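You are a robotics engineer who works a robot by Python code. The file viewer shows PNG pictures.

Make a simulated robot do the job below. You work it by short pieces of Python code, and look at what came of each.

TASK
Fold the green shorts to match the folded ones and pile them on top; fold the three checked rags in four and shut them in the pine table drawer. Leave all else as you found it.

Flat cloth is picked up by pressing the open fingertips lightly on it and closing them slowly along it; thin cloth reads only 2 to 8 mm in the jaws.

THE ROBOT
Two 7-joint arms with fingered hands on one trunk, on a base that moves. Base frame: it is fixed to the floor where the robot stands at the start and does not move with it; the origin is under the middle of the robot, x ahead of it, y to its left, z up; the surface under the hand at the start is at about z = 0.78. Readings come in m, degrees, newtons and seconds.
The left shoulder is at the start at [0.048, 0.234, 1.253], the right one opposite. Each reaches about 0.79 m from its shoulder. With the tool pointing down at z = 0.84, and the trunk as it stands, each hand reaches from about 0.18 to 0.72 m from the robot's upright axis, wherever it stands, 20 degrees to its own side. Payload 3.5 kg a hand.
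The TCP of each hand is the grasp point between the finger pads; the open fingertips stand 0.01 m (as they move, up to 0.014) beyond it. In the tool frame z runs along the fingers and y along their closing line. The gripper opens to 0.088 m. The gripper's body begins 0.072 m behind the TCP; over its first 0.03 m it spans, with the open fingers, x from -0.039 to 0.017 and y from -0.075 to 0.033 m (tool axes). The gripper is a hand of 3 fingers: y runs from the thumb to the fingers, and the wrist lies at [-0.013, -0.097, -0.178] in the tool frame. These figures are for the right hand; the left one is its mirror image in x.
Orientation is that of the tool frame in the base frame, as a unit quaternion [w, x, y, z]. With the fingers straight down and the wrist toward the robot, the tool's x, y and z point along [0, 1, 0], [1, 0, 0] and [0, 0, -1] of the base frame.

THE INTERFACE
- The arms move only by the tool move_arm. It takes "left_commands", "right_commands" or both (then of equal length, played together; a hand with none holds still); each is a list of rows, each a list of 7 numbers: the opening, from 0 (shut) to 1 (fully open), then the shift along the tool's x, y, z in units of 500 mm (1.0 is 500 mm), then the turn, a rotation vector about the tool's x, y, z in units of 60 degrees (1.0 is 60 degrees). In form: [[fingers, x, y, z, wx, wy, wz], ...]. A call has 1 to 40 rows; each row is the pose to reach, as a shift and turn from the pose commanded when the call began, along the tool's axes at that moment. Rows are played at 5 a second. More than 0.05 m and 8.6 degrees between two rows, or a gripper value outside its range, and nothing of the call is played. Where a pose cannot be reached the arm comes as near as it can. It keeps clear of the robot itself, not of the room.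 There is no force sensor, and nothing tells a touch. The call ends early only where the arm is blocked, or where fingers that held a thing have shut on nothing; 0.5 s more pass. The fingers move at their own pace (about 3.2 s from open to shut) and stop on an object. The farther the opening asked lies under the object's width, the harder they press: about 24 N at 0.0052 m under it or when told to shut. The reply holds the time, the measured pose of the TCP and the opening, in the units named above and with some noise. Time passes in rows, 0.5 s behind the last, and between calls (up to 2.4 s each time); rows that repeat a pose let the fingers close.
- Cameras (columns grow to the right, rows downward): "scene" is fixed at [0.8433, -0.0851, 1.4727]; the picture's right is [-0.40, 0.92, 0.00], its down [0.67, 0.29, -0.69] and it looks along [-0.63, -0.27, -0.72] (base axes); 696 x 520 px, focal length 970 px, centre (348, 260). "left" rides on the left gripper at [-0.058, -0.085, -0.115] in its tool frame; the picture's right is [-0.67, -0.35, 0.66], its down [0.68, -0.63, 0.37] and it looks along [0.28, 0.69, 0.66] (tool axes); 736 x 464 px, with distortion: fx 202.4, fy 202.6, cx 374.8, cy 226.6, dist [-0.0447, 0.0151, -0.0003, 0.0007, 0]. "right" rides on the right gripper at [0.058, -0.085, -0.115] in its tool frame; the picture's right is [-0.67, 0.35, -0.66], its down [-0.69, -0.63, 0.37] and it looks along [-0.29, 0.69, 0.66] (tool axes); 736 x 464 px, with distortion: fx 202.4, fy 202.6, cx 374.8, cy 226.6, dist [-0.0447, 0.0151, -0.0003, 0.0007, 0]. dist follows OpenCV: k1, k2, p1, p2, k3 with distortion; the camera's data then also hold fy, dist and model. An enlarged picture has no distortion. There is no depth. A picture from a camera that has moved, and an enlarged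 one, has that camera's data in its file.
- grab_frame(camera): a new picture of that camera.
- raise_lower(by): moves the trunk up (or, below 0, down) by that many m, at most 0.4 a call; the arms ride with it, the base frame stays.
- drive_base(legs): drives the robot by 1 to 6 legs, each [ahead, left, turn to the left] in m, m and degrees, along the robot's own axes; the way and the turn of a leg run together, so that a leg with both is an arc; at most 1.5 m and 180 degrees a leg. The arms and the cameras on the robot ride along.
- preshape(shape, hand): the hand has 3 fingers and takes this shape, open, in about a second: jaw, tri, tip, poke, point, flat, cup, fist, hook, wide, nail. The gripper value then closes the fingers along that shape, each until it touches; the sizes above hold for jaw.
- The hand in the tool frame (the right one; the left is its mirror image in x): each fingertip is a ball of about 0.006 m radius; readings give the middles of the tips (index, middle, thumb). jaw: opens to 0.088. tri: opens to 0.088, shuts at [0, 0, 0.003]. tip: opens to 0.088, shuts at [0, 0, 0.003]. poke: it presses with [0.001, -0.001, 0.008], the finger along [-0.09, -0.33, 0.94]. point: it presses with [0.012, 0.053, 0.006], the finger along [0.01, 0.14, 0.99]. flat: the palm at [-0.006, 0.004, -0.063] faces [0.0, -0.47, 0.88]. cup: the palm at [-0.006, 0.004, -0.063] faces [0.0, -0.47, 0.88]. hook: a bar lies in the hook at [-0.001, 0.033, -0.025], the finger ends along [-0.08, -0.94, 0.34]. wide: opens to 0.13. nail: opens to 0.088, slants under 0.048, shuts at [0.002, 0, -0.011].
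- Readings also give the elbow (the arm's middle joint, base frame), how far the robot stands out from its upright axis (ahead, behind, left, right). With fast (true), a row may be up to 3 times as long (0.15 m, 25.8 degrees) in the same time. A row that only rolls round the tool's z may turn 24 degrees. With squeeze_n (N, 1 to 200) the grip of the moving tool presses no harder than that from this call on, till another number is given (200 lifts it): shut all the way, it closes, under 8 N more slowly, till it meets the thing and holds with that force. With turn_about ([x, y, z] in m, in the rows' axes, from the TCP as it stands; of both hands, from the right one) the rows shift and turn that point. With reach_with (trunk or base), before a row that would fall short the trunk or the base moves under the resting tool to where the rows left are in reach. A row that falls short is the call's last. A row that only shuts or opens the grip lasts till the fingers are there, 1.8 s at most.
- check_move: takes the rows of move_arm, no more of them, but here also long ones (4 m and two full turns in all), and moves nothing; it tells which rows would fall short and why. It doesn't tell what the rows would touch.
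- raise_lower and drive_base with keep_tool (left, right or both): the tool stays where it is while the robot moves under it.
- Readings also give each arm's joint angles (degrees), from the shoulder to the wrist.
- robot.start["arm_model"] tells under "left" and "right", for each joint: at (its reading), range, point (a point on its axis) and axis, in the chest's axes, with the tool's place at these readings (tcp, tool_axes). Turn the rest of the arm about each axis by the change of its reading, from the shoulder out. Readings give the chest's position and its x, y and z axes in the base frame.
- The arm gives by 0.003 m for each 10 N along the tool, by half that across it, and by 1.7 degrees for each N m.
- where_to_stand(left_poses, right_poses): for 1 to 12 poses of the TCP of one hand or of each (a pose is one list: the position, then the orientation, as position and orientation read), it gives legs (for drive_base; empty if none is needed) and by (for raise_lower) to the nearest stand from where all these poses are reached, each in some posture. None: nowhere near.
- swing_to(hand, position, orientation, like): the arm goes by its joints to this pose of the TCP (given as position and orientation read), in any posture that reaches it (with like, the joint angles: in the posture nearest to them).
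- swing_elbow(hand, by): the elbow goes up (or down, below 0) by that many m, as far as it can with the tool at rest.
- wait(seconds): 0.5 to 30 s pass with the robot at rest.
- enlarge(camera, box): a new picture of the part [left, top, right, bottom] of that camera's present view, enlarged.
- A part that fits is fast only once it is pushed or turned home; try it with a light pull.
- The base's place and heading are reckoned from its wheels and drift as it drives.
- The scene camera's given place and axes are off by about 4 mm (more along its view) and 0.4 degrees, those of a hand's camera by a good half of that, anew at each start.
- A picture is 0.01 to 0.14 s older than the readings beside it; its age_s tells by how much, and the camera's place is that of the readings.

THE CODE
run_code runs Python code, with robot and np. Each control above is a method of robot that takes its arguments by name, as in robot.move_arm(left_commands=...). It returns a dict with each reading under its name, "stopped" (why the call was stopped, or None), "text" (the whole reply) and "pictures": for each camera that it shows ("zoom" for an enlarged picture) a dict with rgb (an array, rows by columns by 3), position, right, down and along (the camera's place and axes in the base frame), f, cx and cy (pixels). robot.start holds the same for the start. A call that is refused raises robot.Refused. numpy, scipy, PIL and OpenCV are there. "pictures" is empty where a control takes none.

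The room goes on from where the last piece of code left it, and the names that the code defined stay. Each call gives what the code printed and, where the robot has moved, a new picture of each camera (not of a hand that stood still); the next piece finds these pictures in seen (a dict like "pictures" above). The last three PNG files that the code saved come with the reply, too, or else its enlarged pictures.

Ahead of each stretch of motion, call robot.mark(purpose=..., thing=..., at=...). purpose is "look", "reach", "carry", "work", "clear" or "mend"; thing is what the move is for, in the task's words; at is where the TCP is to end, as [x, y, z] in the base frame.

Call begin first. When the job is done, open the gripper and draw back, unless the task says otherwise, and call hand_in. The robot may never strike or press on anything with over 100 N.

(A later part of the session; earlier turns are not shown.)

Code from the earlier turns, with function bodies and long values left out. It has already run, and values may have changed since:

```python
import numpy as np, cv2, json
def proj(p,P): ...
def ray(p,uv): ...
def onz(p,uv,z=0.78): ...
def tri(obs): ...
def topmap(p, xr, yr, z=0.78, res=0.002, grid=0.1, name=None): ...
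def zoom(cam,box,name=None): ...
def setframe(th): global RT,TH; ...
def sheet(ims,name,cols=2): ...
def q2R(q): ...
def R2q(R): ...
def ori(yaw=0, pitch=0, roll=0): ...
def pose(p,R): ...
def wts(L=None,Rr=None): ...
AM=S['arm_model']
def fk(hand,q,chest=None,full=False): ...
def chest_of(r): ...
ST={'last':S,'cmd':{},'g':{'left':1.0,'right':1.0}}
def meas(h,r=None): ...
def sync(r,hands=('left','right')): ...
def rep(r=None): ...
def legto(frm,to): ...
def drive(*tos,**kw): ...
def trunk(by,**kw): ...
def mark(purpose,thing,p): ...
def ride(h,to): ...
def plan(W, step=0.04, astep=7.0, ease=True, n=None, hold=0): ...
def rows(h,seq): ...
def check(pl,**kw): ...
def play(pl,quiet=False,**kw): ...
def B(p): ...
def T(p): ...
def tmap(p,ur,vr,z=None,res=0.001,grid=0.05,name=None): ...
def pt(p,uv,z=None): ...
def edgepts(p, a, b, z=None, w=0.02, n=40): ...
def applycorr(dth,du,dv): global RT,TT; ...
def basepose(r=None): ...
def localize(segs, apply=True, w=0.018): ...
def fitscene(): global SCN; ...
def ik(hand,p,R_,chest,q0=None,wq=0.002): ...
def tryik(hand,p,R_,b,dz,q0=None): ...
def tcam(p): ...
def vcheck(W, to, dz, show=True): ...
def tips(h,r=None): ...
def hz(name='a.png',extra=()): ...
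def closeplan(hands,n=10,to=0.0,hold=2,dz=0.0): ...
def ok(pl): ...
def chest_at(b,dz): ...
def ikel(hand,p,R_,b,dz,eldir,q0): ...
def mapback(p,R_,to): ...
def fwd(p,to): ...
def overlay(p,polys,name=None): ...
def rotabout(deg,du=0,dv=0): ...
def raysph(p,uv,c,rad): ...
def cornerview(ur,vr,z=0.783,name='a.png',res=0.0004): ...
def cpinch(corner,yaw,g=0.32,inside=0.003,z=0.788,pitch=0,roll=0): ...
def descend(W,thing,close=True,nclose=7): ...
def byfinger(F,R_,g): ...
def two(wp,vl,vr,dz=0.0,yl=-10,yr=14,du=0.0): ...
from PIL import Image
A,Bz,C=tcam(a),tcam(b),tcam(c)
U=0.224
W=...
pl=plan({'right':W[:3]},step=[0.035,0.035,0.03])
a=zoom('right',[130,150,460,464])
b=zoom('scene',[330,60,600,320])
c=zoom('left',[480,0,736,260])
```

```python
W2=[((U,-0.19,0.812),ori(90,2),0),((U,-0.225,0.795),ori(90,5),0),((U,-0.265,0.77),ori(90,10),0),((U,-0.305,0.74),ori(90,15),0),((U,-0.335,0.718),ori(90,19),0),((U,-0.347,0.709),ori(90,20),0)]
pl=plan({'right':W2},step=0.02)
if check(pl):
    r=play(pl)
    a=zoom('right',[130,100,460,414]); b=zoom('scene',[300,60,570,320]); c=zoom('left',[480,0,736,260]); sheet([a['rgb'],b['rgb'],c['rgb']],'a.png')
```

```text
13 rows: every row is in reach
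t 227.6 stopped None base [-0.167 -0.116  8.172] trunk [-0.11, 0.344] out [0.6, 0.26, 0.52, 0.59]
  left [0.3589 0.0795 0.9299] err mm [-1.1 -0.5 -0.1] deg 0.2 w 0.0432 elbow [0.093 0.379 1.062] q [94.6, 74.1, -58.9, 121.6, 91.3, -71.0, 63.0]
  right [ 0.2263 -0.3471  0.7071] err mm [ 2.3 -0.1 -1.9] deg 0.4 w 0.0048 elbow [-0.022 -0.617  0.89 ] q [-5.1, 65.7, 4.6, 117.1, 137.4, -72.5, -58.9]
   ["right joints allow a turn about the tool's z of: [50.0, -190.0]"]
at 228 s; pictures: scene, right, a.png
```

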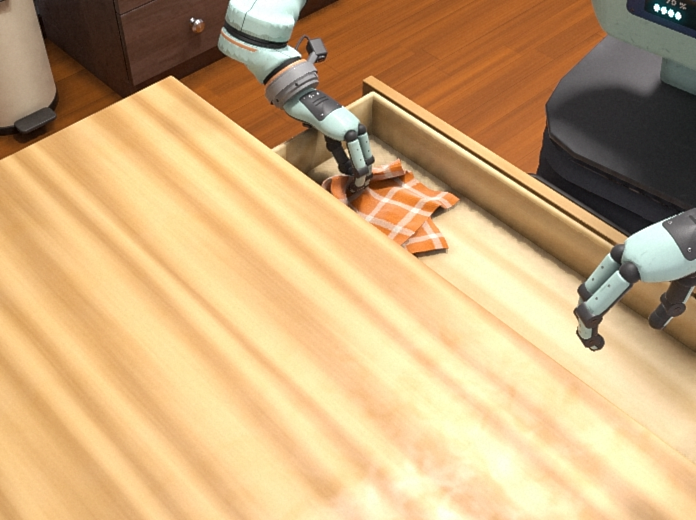

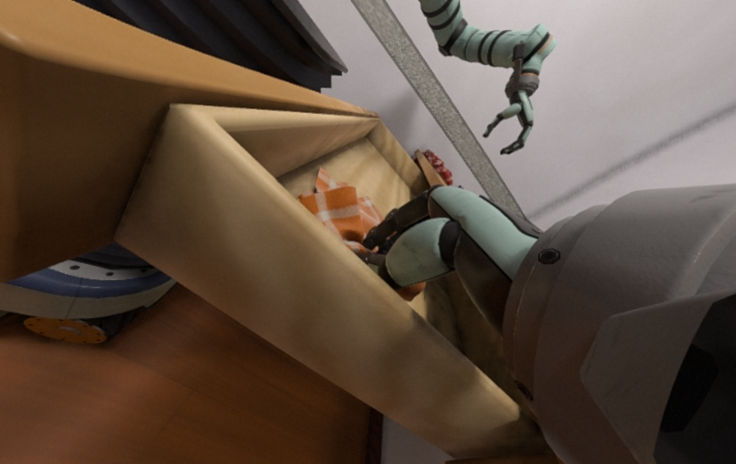

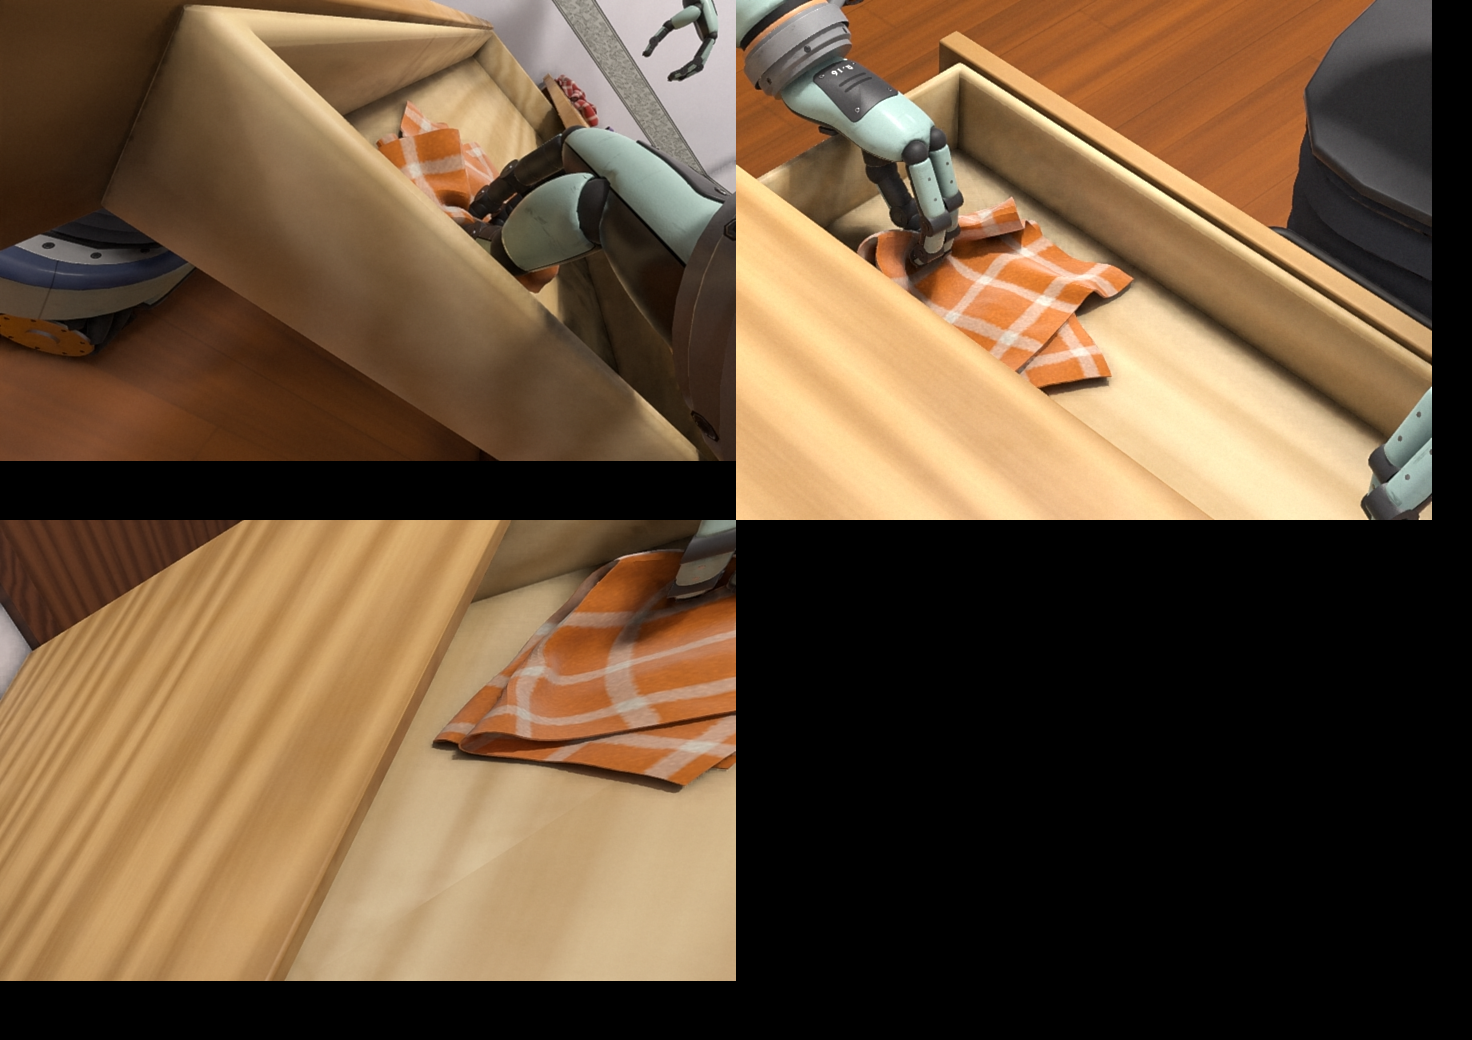

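```python
W3=[((U,-0.347,0.713),ori(90,19),0.3),((U,-0.349,0.735),ori(90,14),0.36),((U+0.005,-0.335,0.80),ori(90,2),0.4),((U+0.015,-0.31,0.85),ori(85,0),0.4)]
pl=plan({'right':W3},step=[0.01,0.012,0.03,0.035])
pl['right']=[pl['right'][0]]+pl['right'][1:]
if check(pl):
    mark('clear','orange checked rag',W3[-1][0]); r=play(pl)
    a=zoom('right',[180,180,460,464]); b=zoom('scene',[300,110,500,290]); c=zoom('left',[560,0,736,200])
    ur,vr=(0.11,0.33),(-0.43,-0.15)
    sheet([a['rgb'],b['rgb']]+[tmap(q,ur,vr,z=0.693,res=0.0004,grid=0.02) for q in (a,b)],'a.png')
```

```text
10 rows: every row is in reach
t 230.2 stopped None base [-0.167 -0.116  8.172] trunk [-0.11, 0.344] out [0.6, 0.26, 0.52, 0.61]
  left [0.3589 0.0795 0.9298] err mm [-1.1 -0.5 -0.2] deg 0.2 w 0.0432 elbow [0.093 0.38  1.062] q [94.6, 74.1, -58.9, 121.7, 91.3, -71.0, 63.0]
  right [ 0.2412 -0.3094  0.8484] err mm [ 2.2  0.6 -1.6] deg 0.3 w 0.0326 elbow [ 0.057 -0.626  1.051] q [3.9, 98.5, 14.8, 134.3, 134.3, -62.4, -20.9]
   ["right joints allow a turn about the tool's z of: [30.0, -60.0]"]
at 230 s; pictures: scene, right, a.png
```

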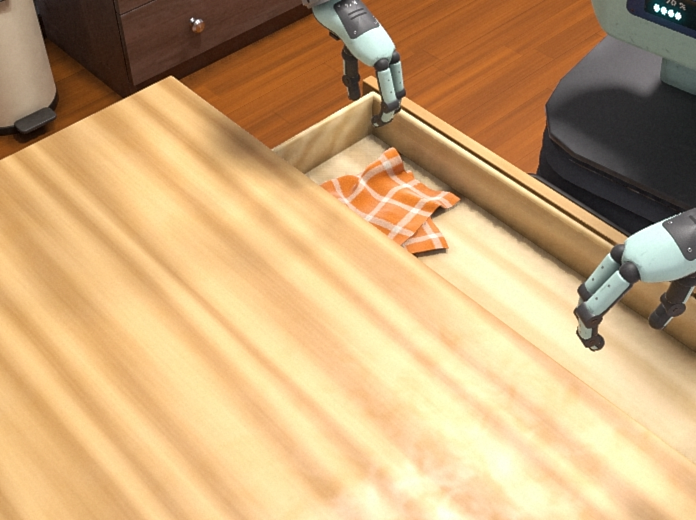

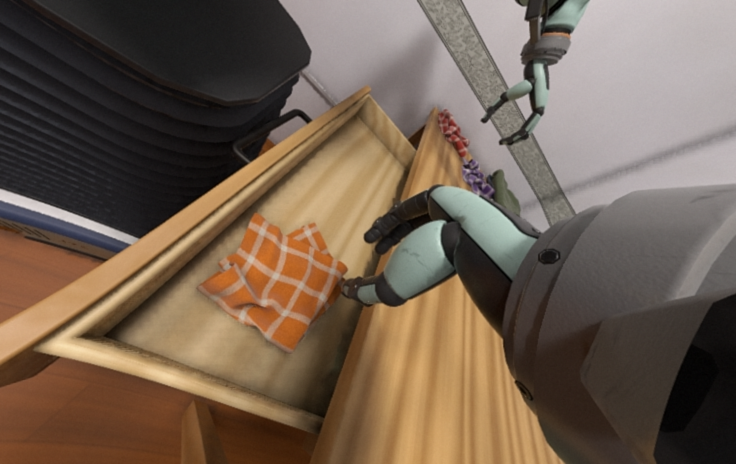

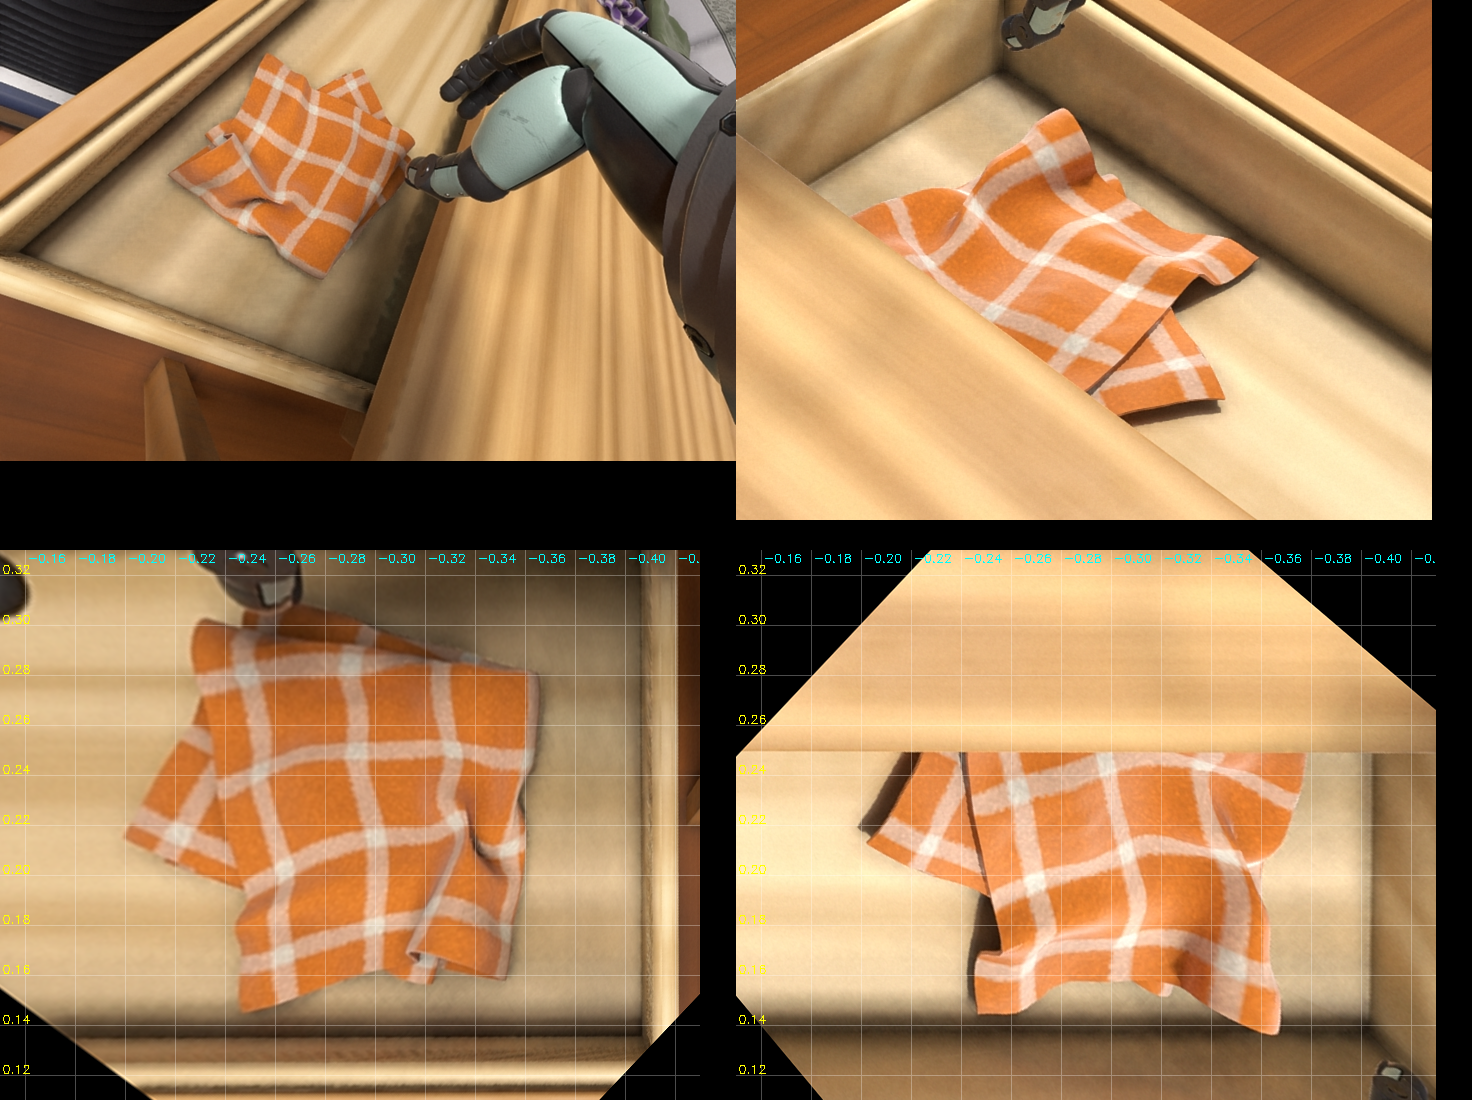

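```python
a=zoom('right',[185,200,365,360]); a2=zoom('right',[240,205,360,300]); c=zoom('left',[600,0,736,140]); b=zoom('scene',[370,170,480,270])
sheet([a['rgb'],a2['rgb'],c['rgb'],b['rgb']],'a.png')
Image.fromarray(robot.grab_frame(camera='left')['pictures']['left']['rgb']).save('l.png')
```

```text
at 230 s; pictures: a.png, l.png
```

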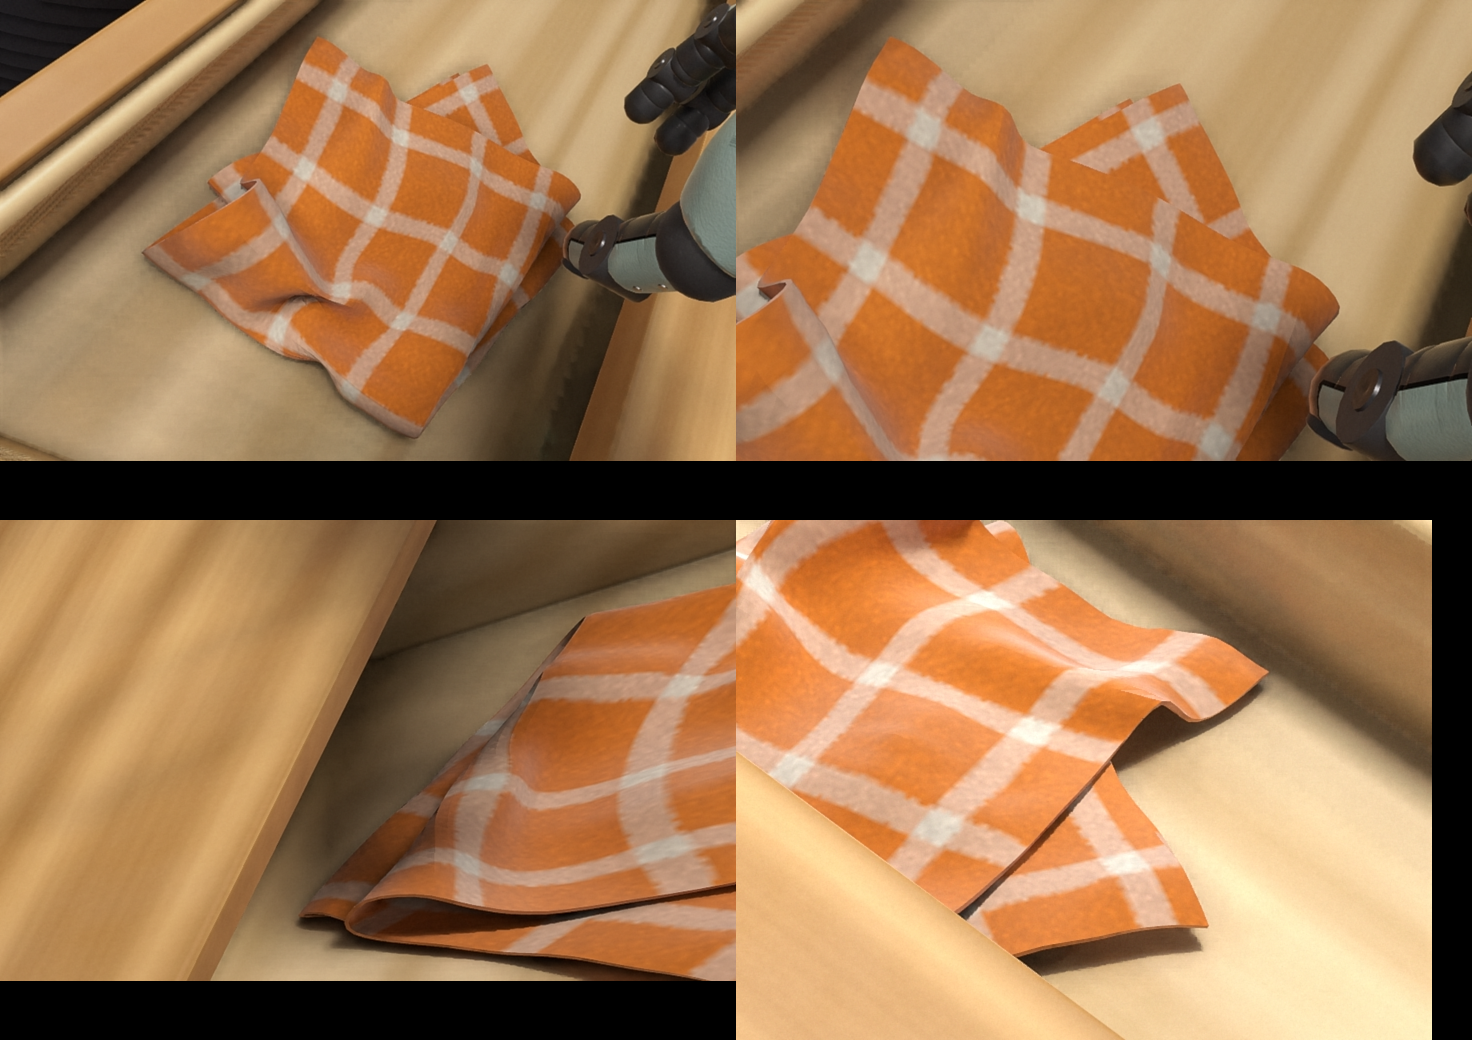

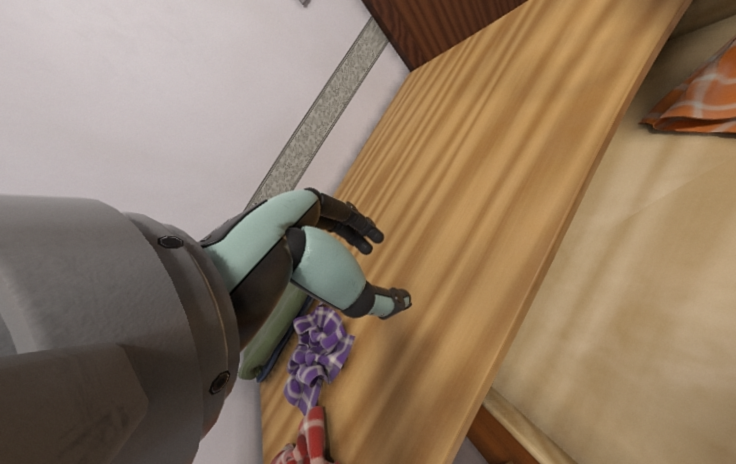

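```python
def bythumb(F,R_,g): return (np.array(F,float)+R_[:,1]*(0.007+g*0.043)-R_[:,2]*0.002,R_,g)
A0=tcam(a2)
Rt=ori(88,15,10)
Wh=[((0.205,-0.265,0.80),ori(87,8,5),0.5),bythumb((0.159,-0.257,0.735),Rt,0.6)]
pl=plan({'right':Wh},step=0.03)
full=plan({'right':Wh+[bythumb((0.157,-0.256,0.693),Rt,0.6),bythumb((0.195,-0.208,0.693),ori(80,15,10),0.6)]},step=0.03)
print(ok(full))
if check(pl):
    mark('mend','orange checked rag',Wh[-1][0]); r=play(pl); print(tips('right'))
    a=zoom('right',[230,190,450,370]); b=zoom('scene',[330,90,530,290])
    A1=tcam(a); ur,vr=(0.11,0.33),(-0.43,-0.15)
    sheet([a['rgb'],b['rgb'],A0['rgb'],tmap(a,ur,vr,z=0.693,res=0.0004,grid=0.02)],'a.png')
```

```text
OK
7 rows: every row is in reach
t 232.0 stopped None base [-0.167 -0.116  8.172] trunk [-0.11, 0.344] out [0.6, 0.26, 0.52, 0.6]
  left [0.3589 0.0798 0.9299] err mm [-1.1 -0.2 -0.1] deg 0.2 w 0.0432 elbow [0.093 0.38  1.062] q [94.6, 74.1, -58.9, 121.6, 91.3, -71.0, 63.0]
  right [ 0.162  -0.2257  0.7444] err mm [ 1.6  0.2 -1. ] deg 0.4 w 0.053 elbow [ 0.063 -0.617  0.93 ] q [16.8, 77.9, -23.4, 139.9, 112.5, -49.2, -24.8]
   ["right joints allow a turn about the tool's z of: [10.0, -190.0]"]
[[ 0.15817359 -0.19355701  0.74975381]
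 [ 0.17143564 -0.19373418  0.74779764]
 [ 0.15976524 -0.25707392  0.73344744]]
at 232 s; pictures: scene, right, a.png
```

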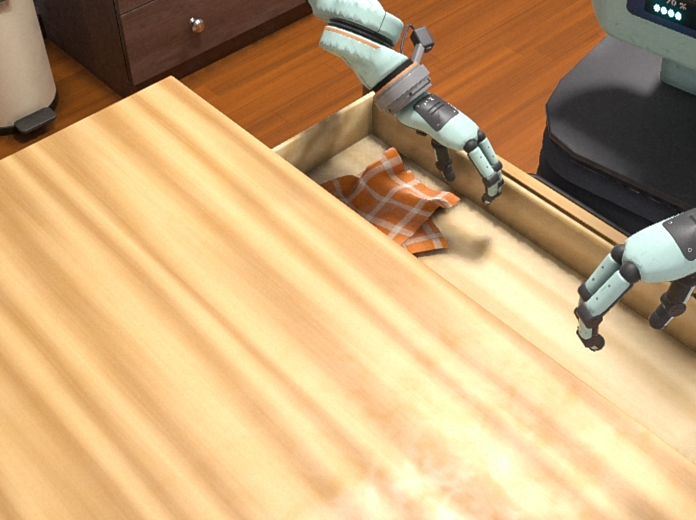

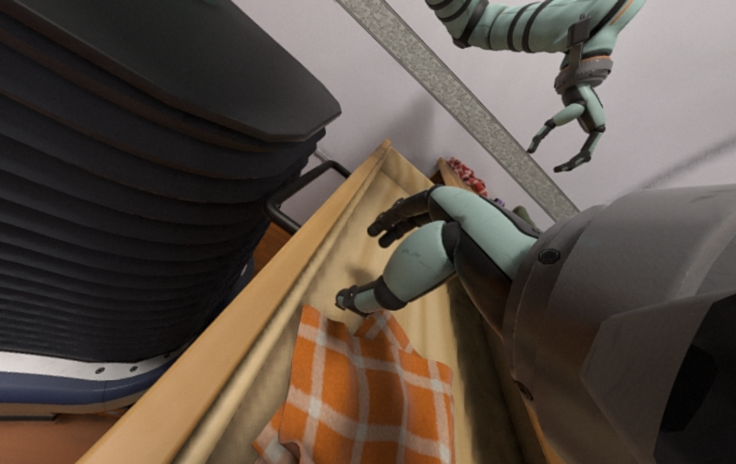

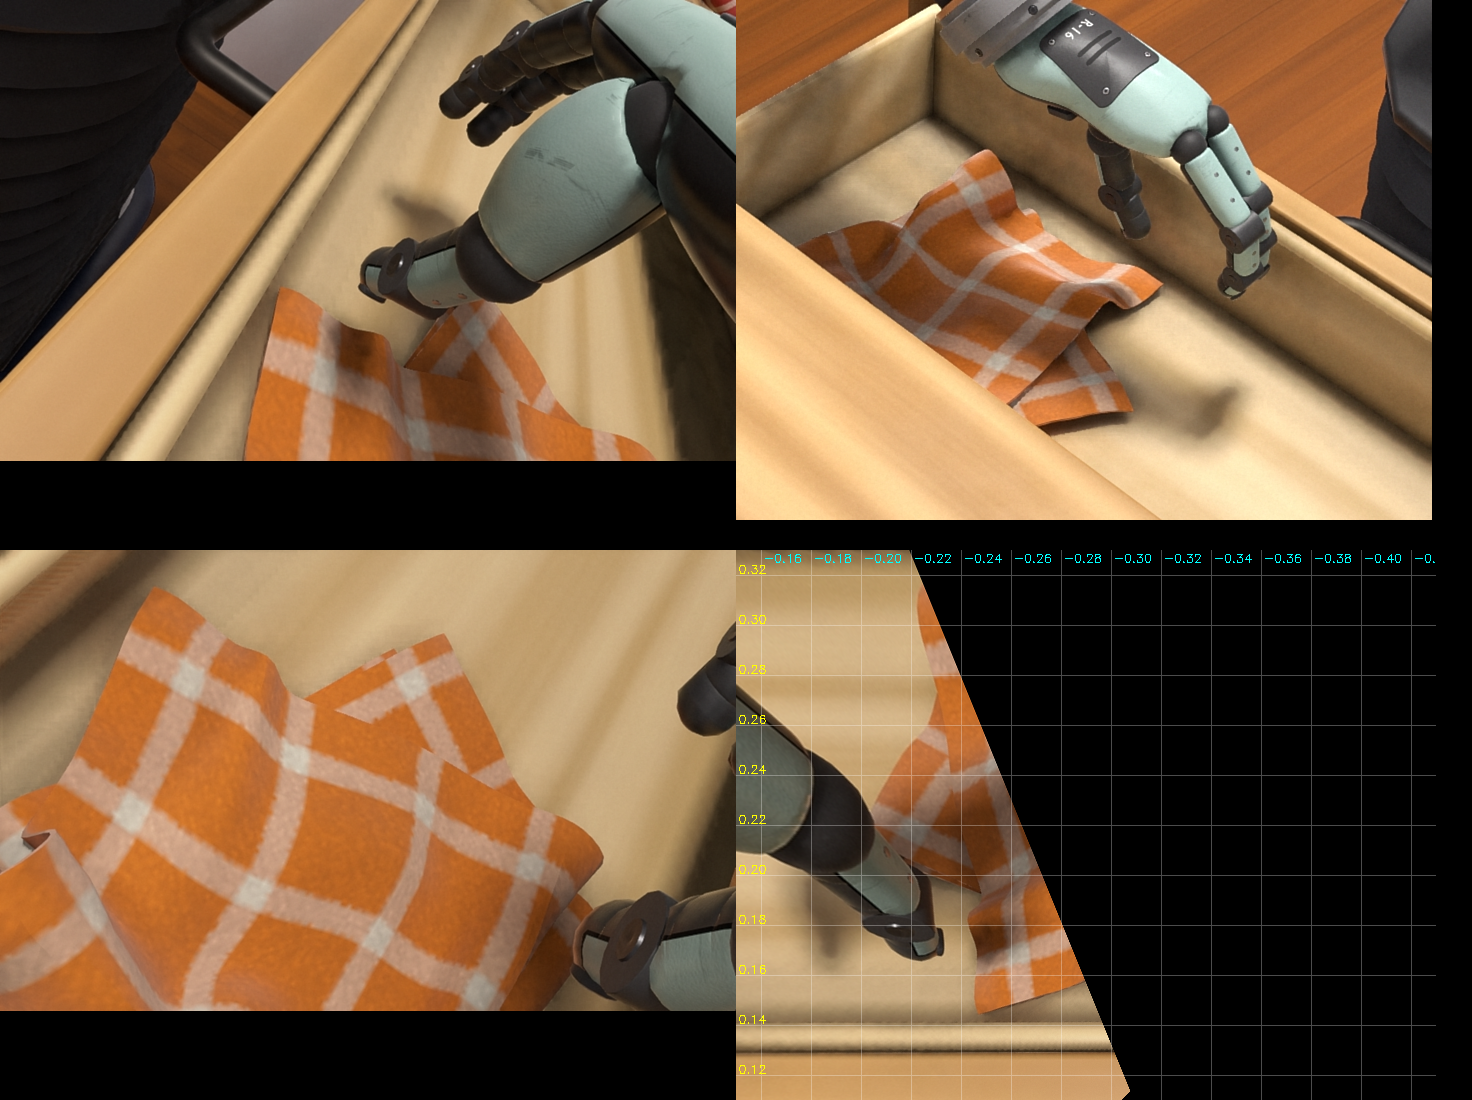

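```python
Bs=tcam(b)
print(tri([(A0,(156,587-550)),(A1,(281,288))]))
print(tri([(A0,(190,677-550)),(A1,(322,376))]))
print(tri([(A0,(410,685-550)),(A1,(474,327))]))
print(tri([(Bs,(1162-736,284)),(A1,(281,288))]))
print(tri([(Bs,(1132-736,411)),(A0,(444,634-550))]))
print(A1['position'])
```

```text
(array([ 0.14554895, -0.24490049,  0.68958598]), [6.267815473944383e-05, 6.267815473954034e-05])
(array([ 0.16807386, -0.2630206 ,  0.69361569]), [0.0005400808450717781, 0.000540080845071824])
(array([ 0.21580723, -0.222772  ,  0.69546092]), [0.001138491108928742, 0.00113849110892873])
(array([ 0.14500312, -0.24684857,  0.6926834 ]), [7.284889807253747e-05, 7.284889807255814e-05])
(array([ 0.21513325, -0.20083629,  0.69544114]), [0.00019130561489218146, 0.00019130561489217536])
[ 0.12083834 -0.33936349  0.8409    ]
at 232 s; pictures: none, as the robot has not moved
```

```python
F0=np.array([0.1545,-0.256,0.694])
pl=plan({'right':[bythumb(F0+[0,0,0.014],Rt,0.6),bythumb(F0,Rt,0.6)]},step=[0.02,0.008])
mark('mend','orange checked rag',pl['right'][-1][0]); r=play(pl); print(tips('right'))
a=zoom('right',[230,220,450,400]); b=zoom('scene',[360,130,520,280]); sheet([a['rgb'],b['rgb']],'a.png')
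```

```text
t 233.4 stopped None base [-0.167 -0.116  8.172] trunk [-0.11, 0.344] out [0.6, 0.26, 0.52, 0.59]
  left [0.3587 0.08   0.9296] err mm [-1.3 -0.  -0.4] deg 0.3 w 0.0432 elbow [0.093 0.379 1.061] q [94.5, 74.0, -58.9, 121.5, 91.3, -70.9, 62.9]
  right [ 0.1582 -0.2253  0.7066] err mm [ 2.3 -0.5  2.2] deg 0.4 w 0.0518 elbow [ 0.055 -0.61   0.903] q [15.6, 73.1, -28.1, 136.0, 107.7, -49.5, -27.9]
   ["right joints allow a turn about the tool's z of: [30.0, -200.0]"]
[[ 0.15439257 -0.19315367  0.7117469 ]
 [ 0.16764855 -0.19335794  0.7097526 ]
 [ 0.15561865 -0.25527731  0.69568266]]
at 233 s; pictures: scene, right, a.png
```

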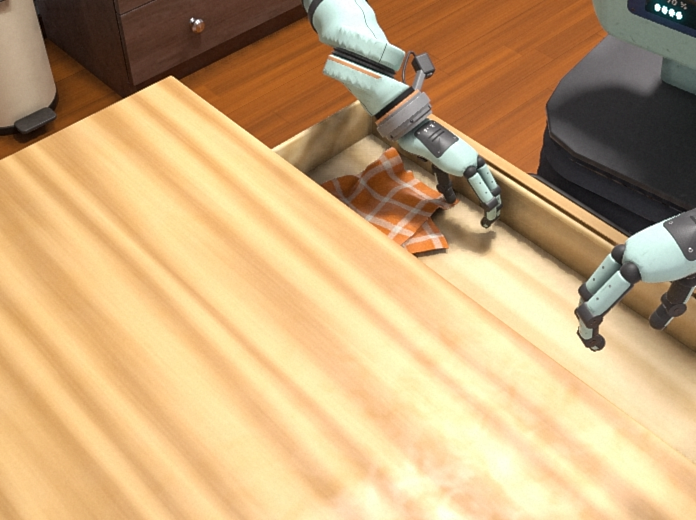

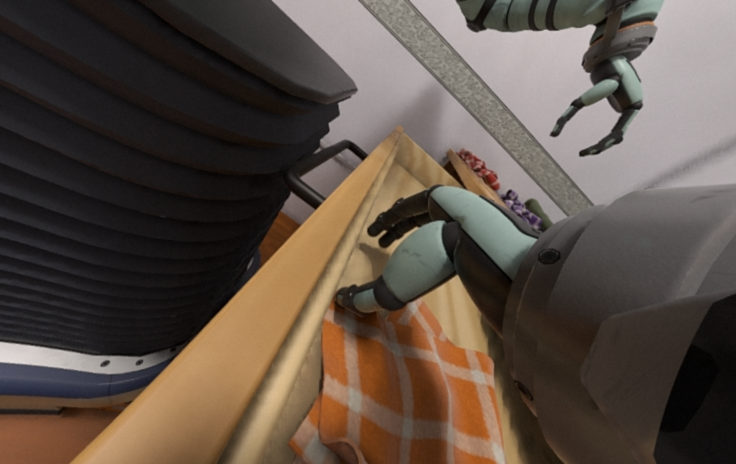

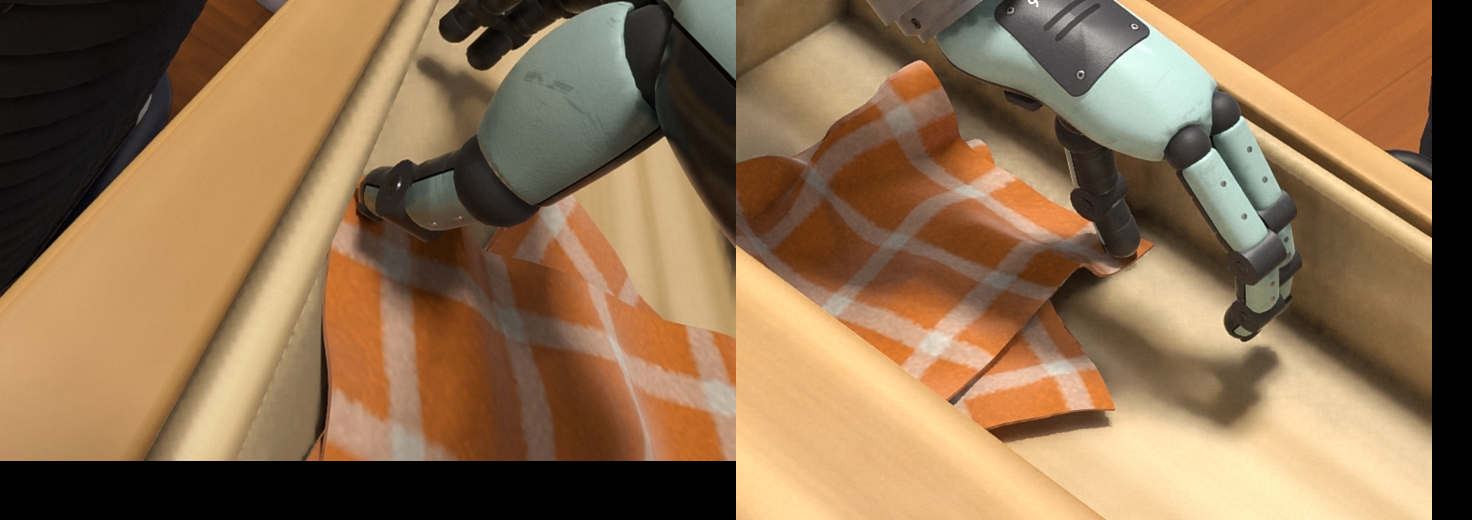

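```python
Wd=[bythumb((0.173,-0.233,0.695),ori(80,15,8),0.6),bythumb((0.193,-0.213,0.695),ori(70,15,6),0.6)]
pl=plan({'right':Wd},step=0.012)
if check(pl):
    mark('mend','orange checked rag',Wd[-1][0]); r=play(pl); print(tips('right'))
    a=zoom('right',[230,220,520,464]); b=zoom('scene',[320,120,520,290]); c=zoom('left',[600,0,736,140]); ur,vr=(0.11,0.35),(-0.43,-0.15)
    sheet([a['rgb'],b['rgb'],c['rgb'],tmap(b,ur,vr,z=0.693,res=0.0004,grid=0.02)],'a.png')
```

```text
7 rows: every row is in reach
t 235.2 stopped None base [-0.167 -0.116  8.172] trunk [-0.11, 0.344] out [0.6, 0.26, 0.52, 0.56]
  left [0.3582 0.08   0.9303] err mm [-1.8 -0.   0.3] deg 0.2 w 0.0432 elbow [0.093 0.379 1.062] q [94.6, 74.0, -58.9, 121.5, 91.3, -70.9, 62.9]
  right [ 0.2048 -0.1841  0.7074] err mm [ 0.9 -0.3  2. ] deg 0.5 w 0.0547 elbow [ 0.058 -0.582  0.85 ] q [18.3, 61.7, -28.9, 138.4, 72.6, -50.5, 8.4]
   ["right joints allow a turn about the tool's z of: [20.0, -250.0]"]
[[ 0.21125682 -0.15230305  0.71221845]
 [ 0.22383219 -0.15681345  0.71109751]
 [ 0.19646282 -0.2127185   0.69664021]]
at 235 s; pictures: scene, right, a.png
```

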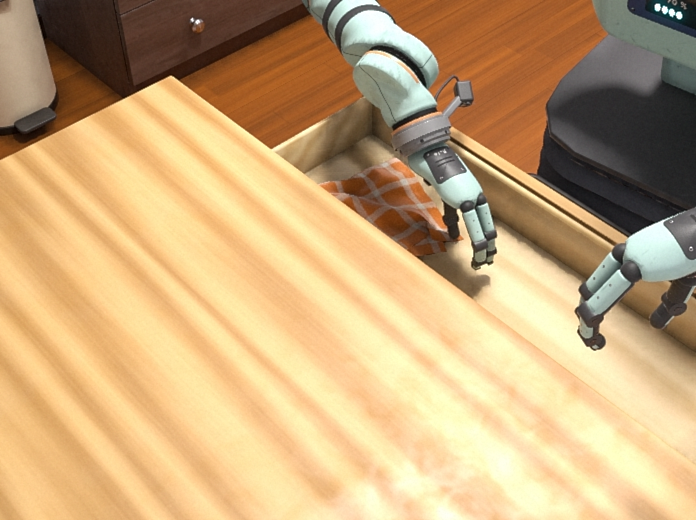

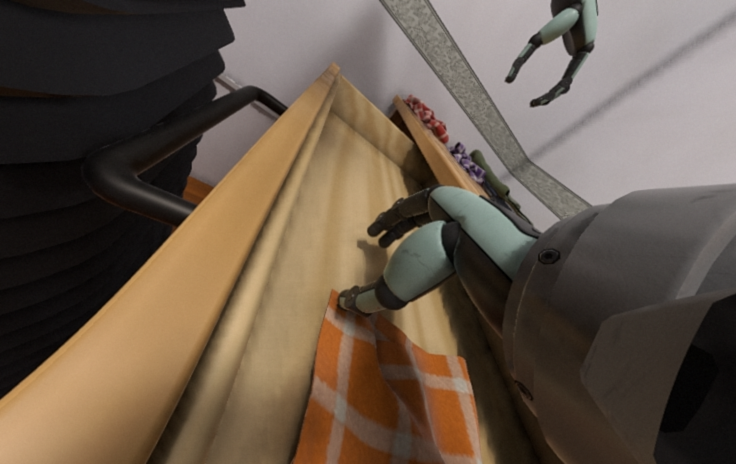

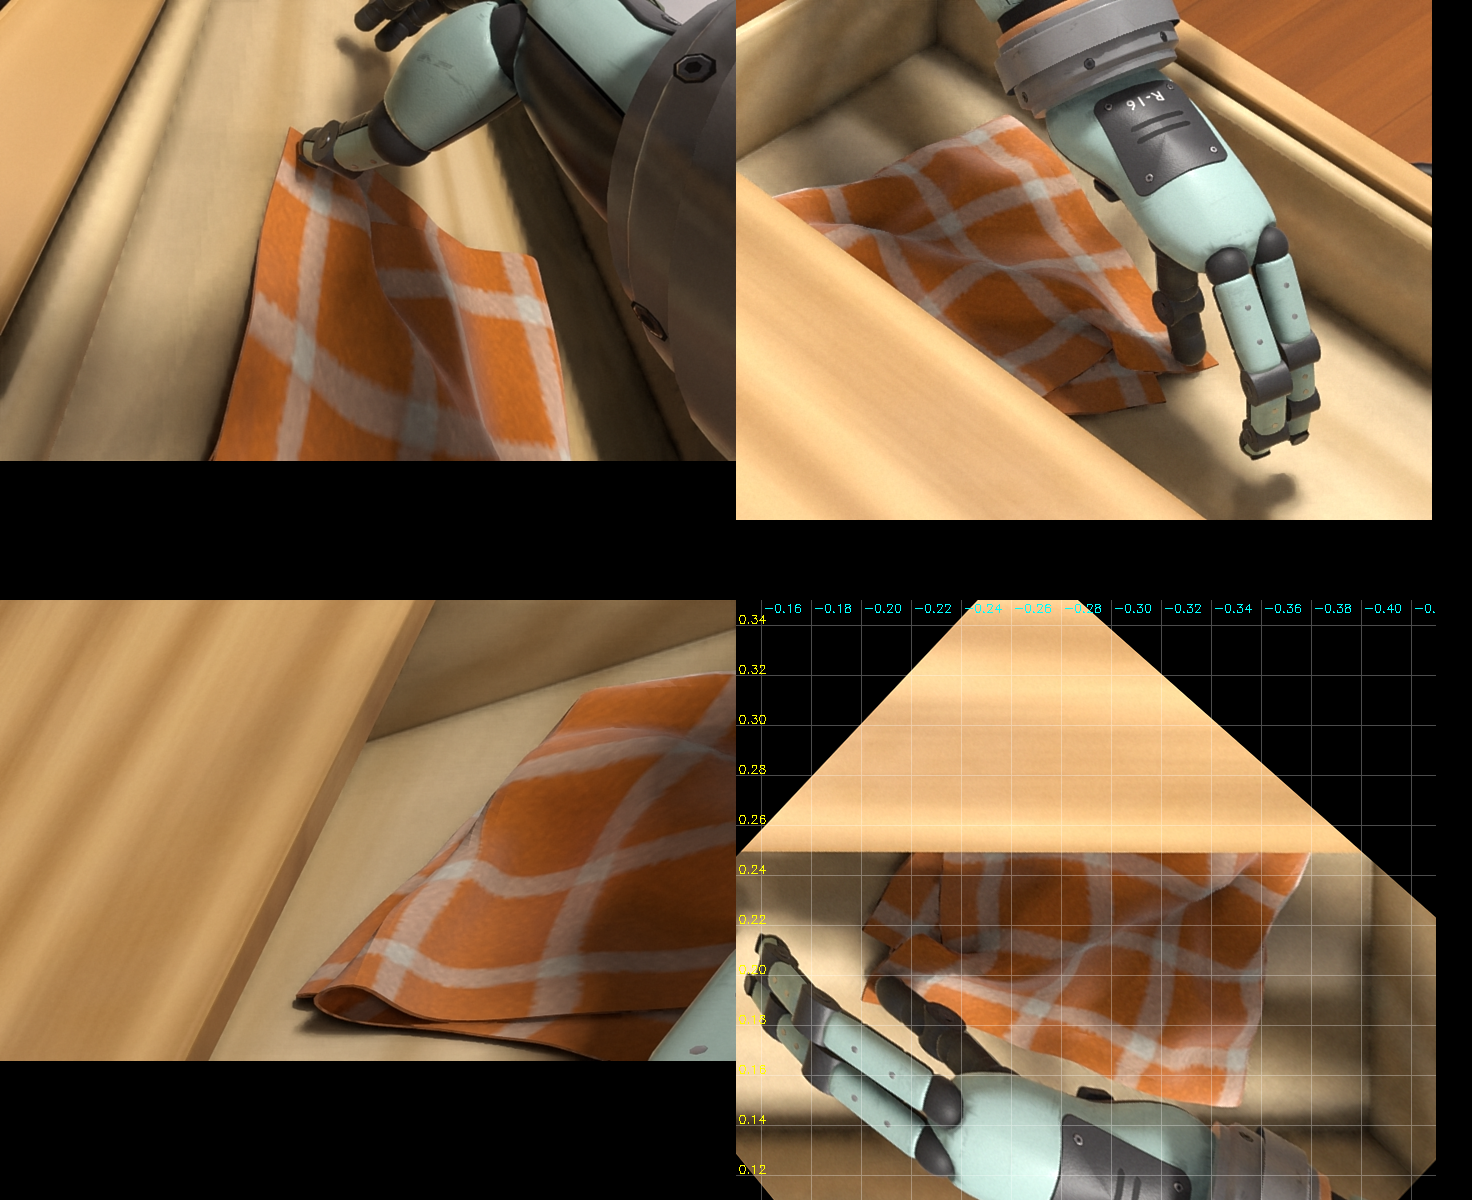

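```python
Wd=[bythumb((0.194,-0.213,0.72),ori(70,15,6),0.6),((0.225,-0.20,0.80),ori(62,8,2),0.6),((0.27,-0.20,0.88),ori(50,2,0),0.6)]
pl=plan({'right':Wd},step=[0.015,0.035,0.04])
if check(pl):
    mark('clear','orange checked rag',Wd[-1][0]); r=play(pl)
    a=zoom('right',[200,240,470,464]); b=zoom('scene',[310,120,510,290]); c=zoom('left',[600,0,736,140]); ur,vr=(0.11,0.35),(-0.43,-0.15)
    sheet([a['rgb'],b['rgb'],c['rgb'],tmap(a,ur,vr,z=0.694,res=0.0004,grid=0.02)],'a.png')
```

```text
8 rows: right hand would fall short: row 4, 5, 6, 7, 8 (row 4: joint 4 at its end (1 is at the shoulder); short by 0.031 m and 5.0 degrees; another posture of the arm reaches the last pose; with reach_with the robot looks for a place from which the rows are in reach)
at 235 s; pictures: scene
```

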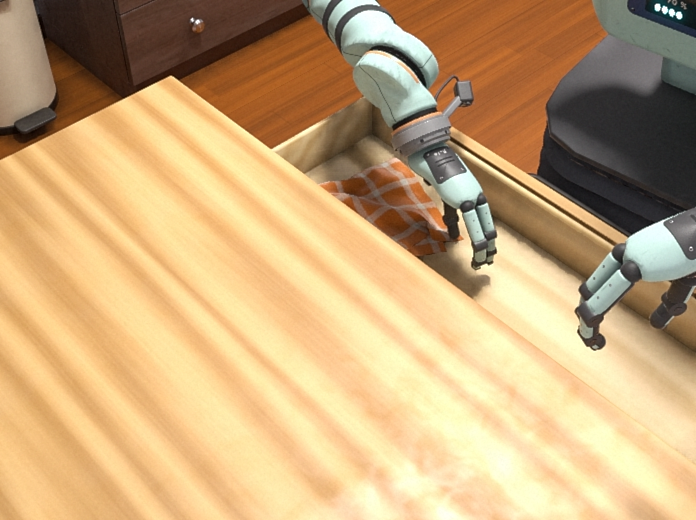

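```python
Wd=[bythumb((0.196,-0.213,0.72),ori(73,13,8),0.6),((0.245,-0.19,0.80),ori(78,5,6),0.6),((0.30,-0.19,0.87),ori(75,0,4),0.6)]
pl=plan({'right':Wd},step=[0.015,0.035,0.04])
if check(pl):
    mark('clear','orange checked rag',Wd[-1][0]); r=play(pl)
    a=zoom('right',[130,240,420,464]); b=zoom('scene',[310,120,510,290]); c=zoom('left',[600,0,736,140]); ur,vr=(0.11,0.35),(-0.43,-0.15)
    sheet([a['rgb'],b['rgb'],c['rgb'],tmap(a,ur,vr,z=0.694,res=0.0004,grid=0.02)],'a.png')
```

```text
8 rows: every row is in reach
t 237.3 stopped None base [-0.167 -0.116  8.172] trunk [-0.11, 0.344] out [0.6, 0.26, 0.52, 0.55]
  left [0.3589 0.0801 0.9299] err mm [-1.1  0.1 -0.1] deg 0.3 w 0.0432 elbow [0.093 0.38  1.062] q [94.6, 74.2, -58.9, 121.8, 91.3, -71.0, 63.1]
  right [ 0.301  -0.1894  0.8695] err mm [ 1.   0.6 -0.5] deg 0.6 w 0.0523 elbow [ 0.195 -0.55   0.979] q [65.4, 72.6, -33.3, 126.9, 116.7, -79.3, 22.6]
   ["right joints allow a turn about the tool's z of: [100.0, -70.0]"]
at 237 s; pictures: scene, right, a.png
```

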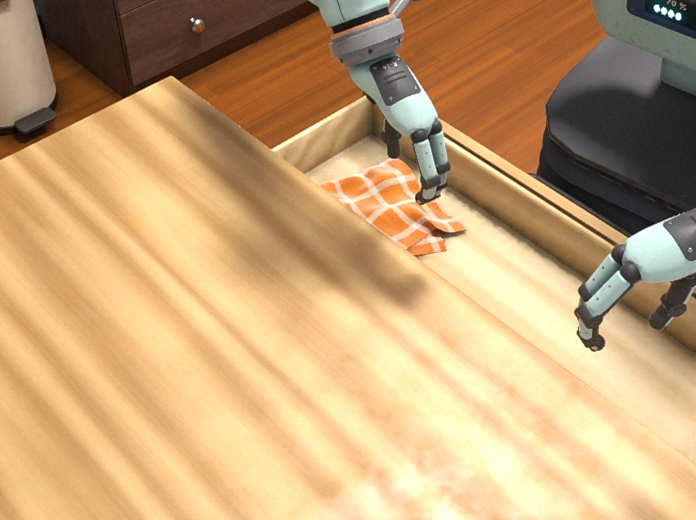

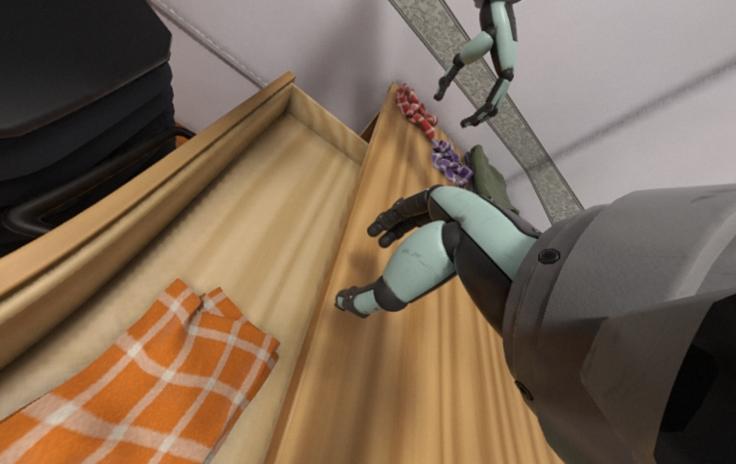

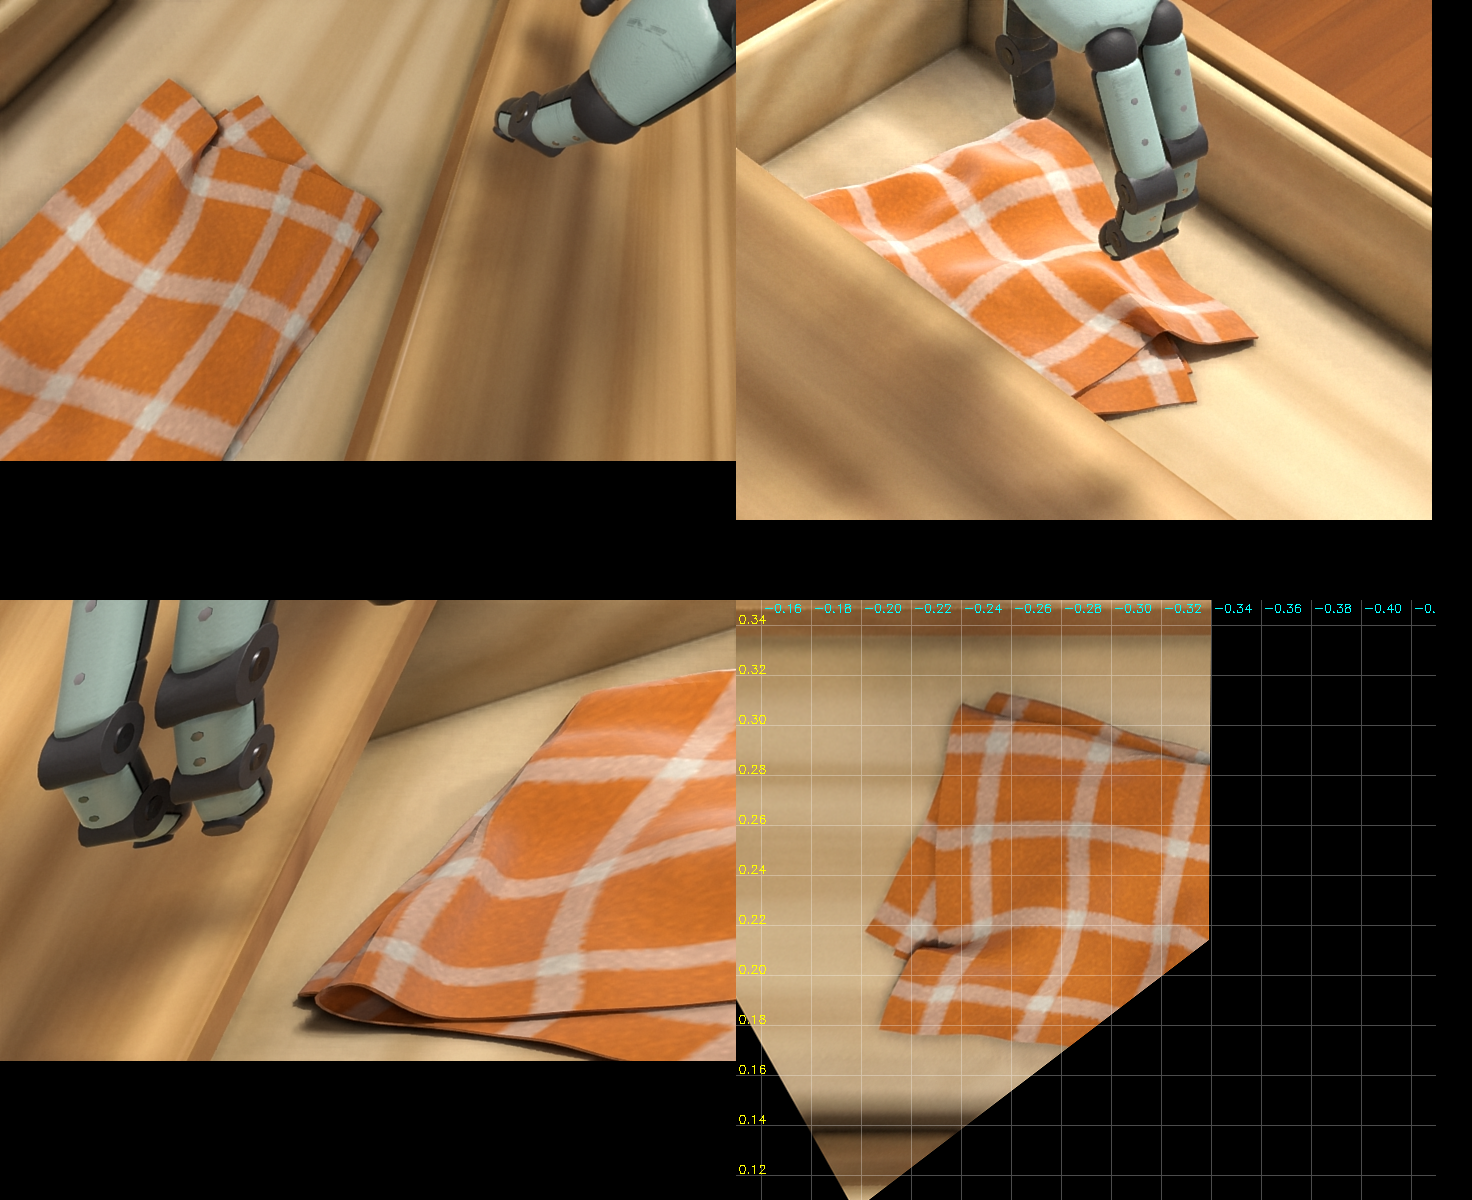

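```python
a=zoom('left',[265,295,385,420]); a2=zoom('left',[240,380,380,464]); b=zoom('right',[385,70,495,200])
ur,vr=(0.29,0.70),(0.15,0.54)
sheet([a['rgb'],b['rgb'],tmap(zoom('left',[230,290,420,464]),ur,vr,z=0.785,res=0.0006,grid=0.05),tmap(b,ur,vr,z=0.785,res=0.0006,grid=0.05)],'a.png')
print(AM['right']['range']); print(AM['left']['range'])
```

```text
[[-66.0, 170.0], [-23.0, 147.0], [-147.0, 147.0], [2.0, 144.0], [-164.0, 164.0], [-164.0, 164.0], [-172.0, 172.0]]
[[-66.0, 170.0], [-23.0, 147.0], [-147.0, 147.0], [2.0, 144.0], [-164.0, 164.0], [-164.0, 164.0], [-172.0, 172.0]]
at 237 s; pictures: a.png
```

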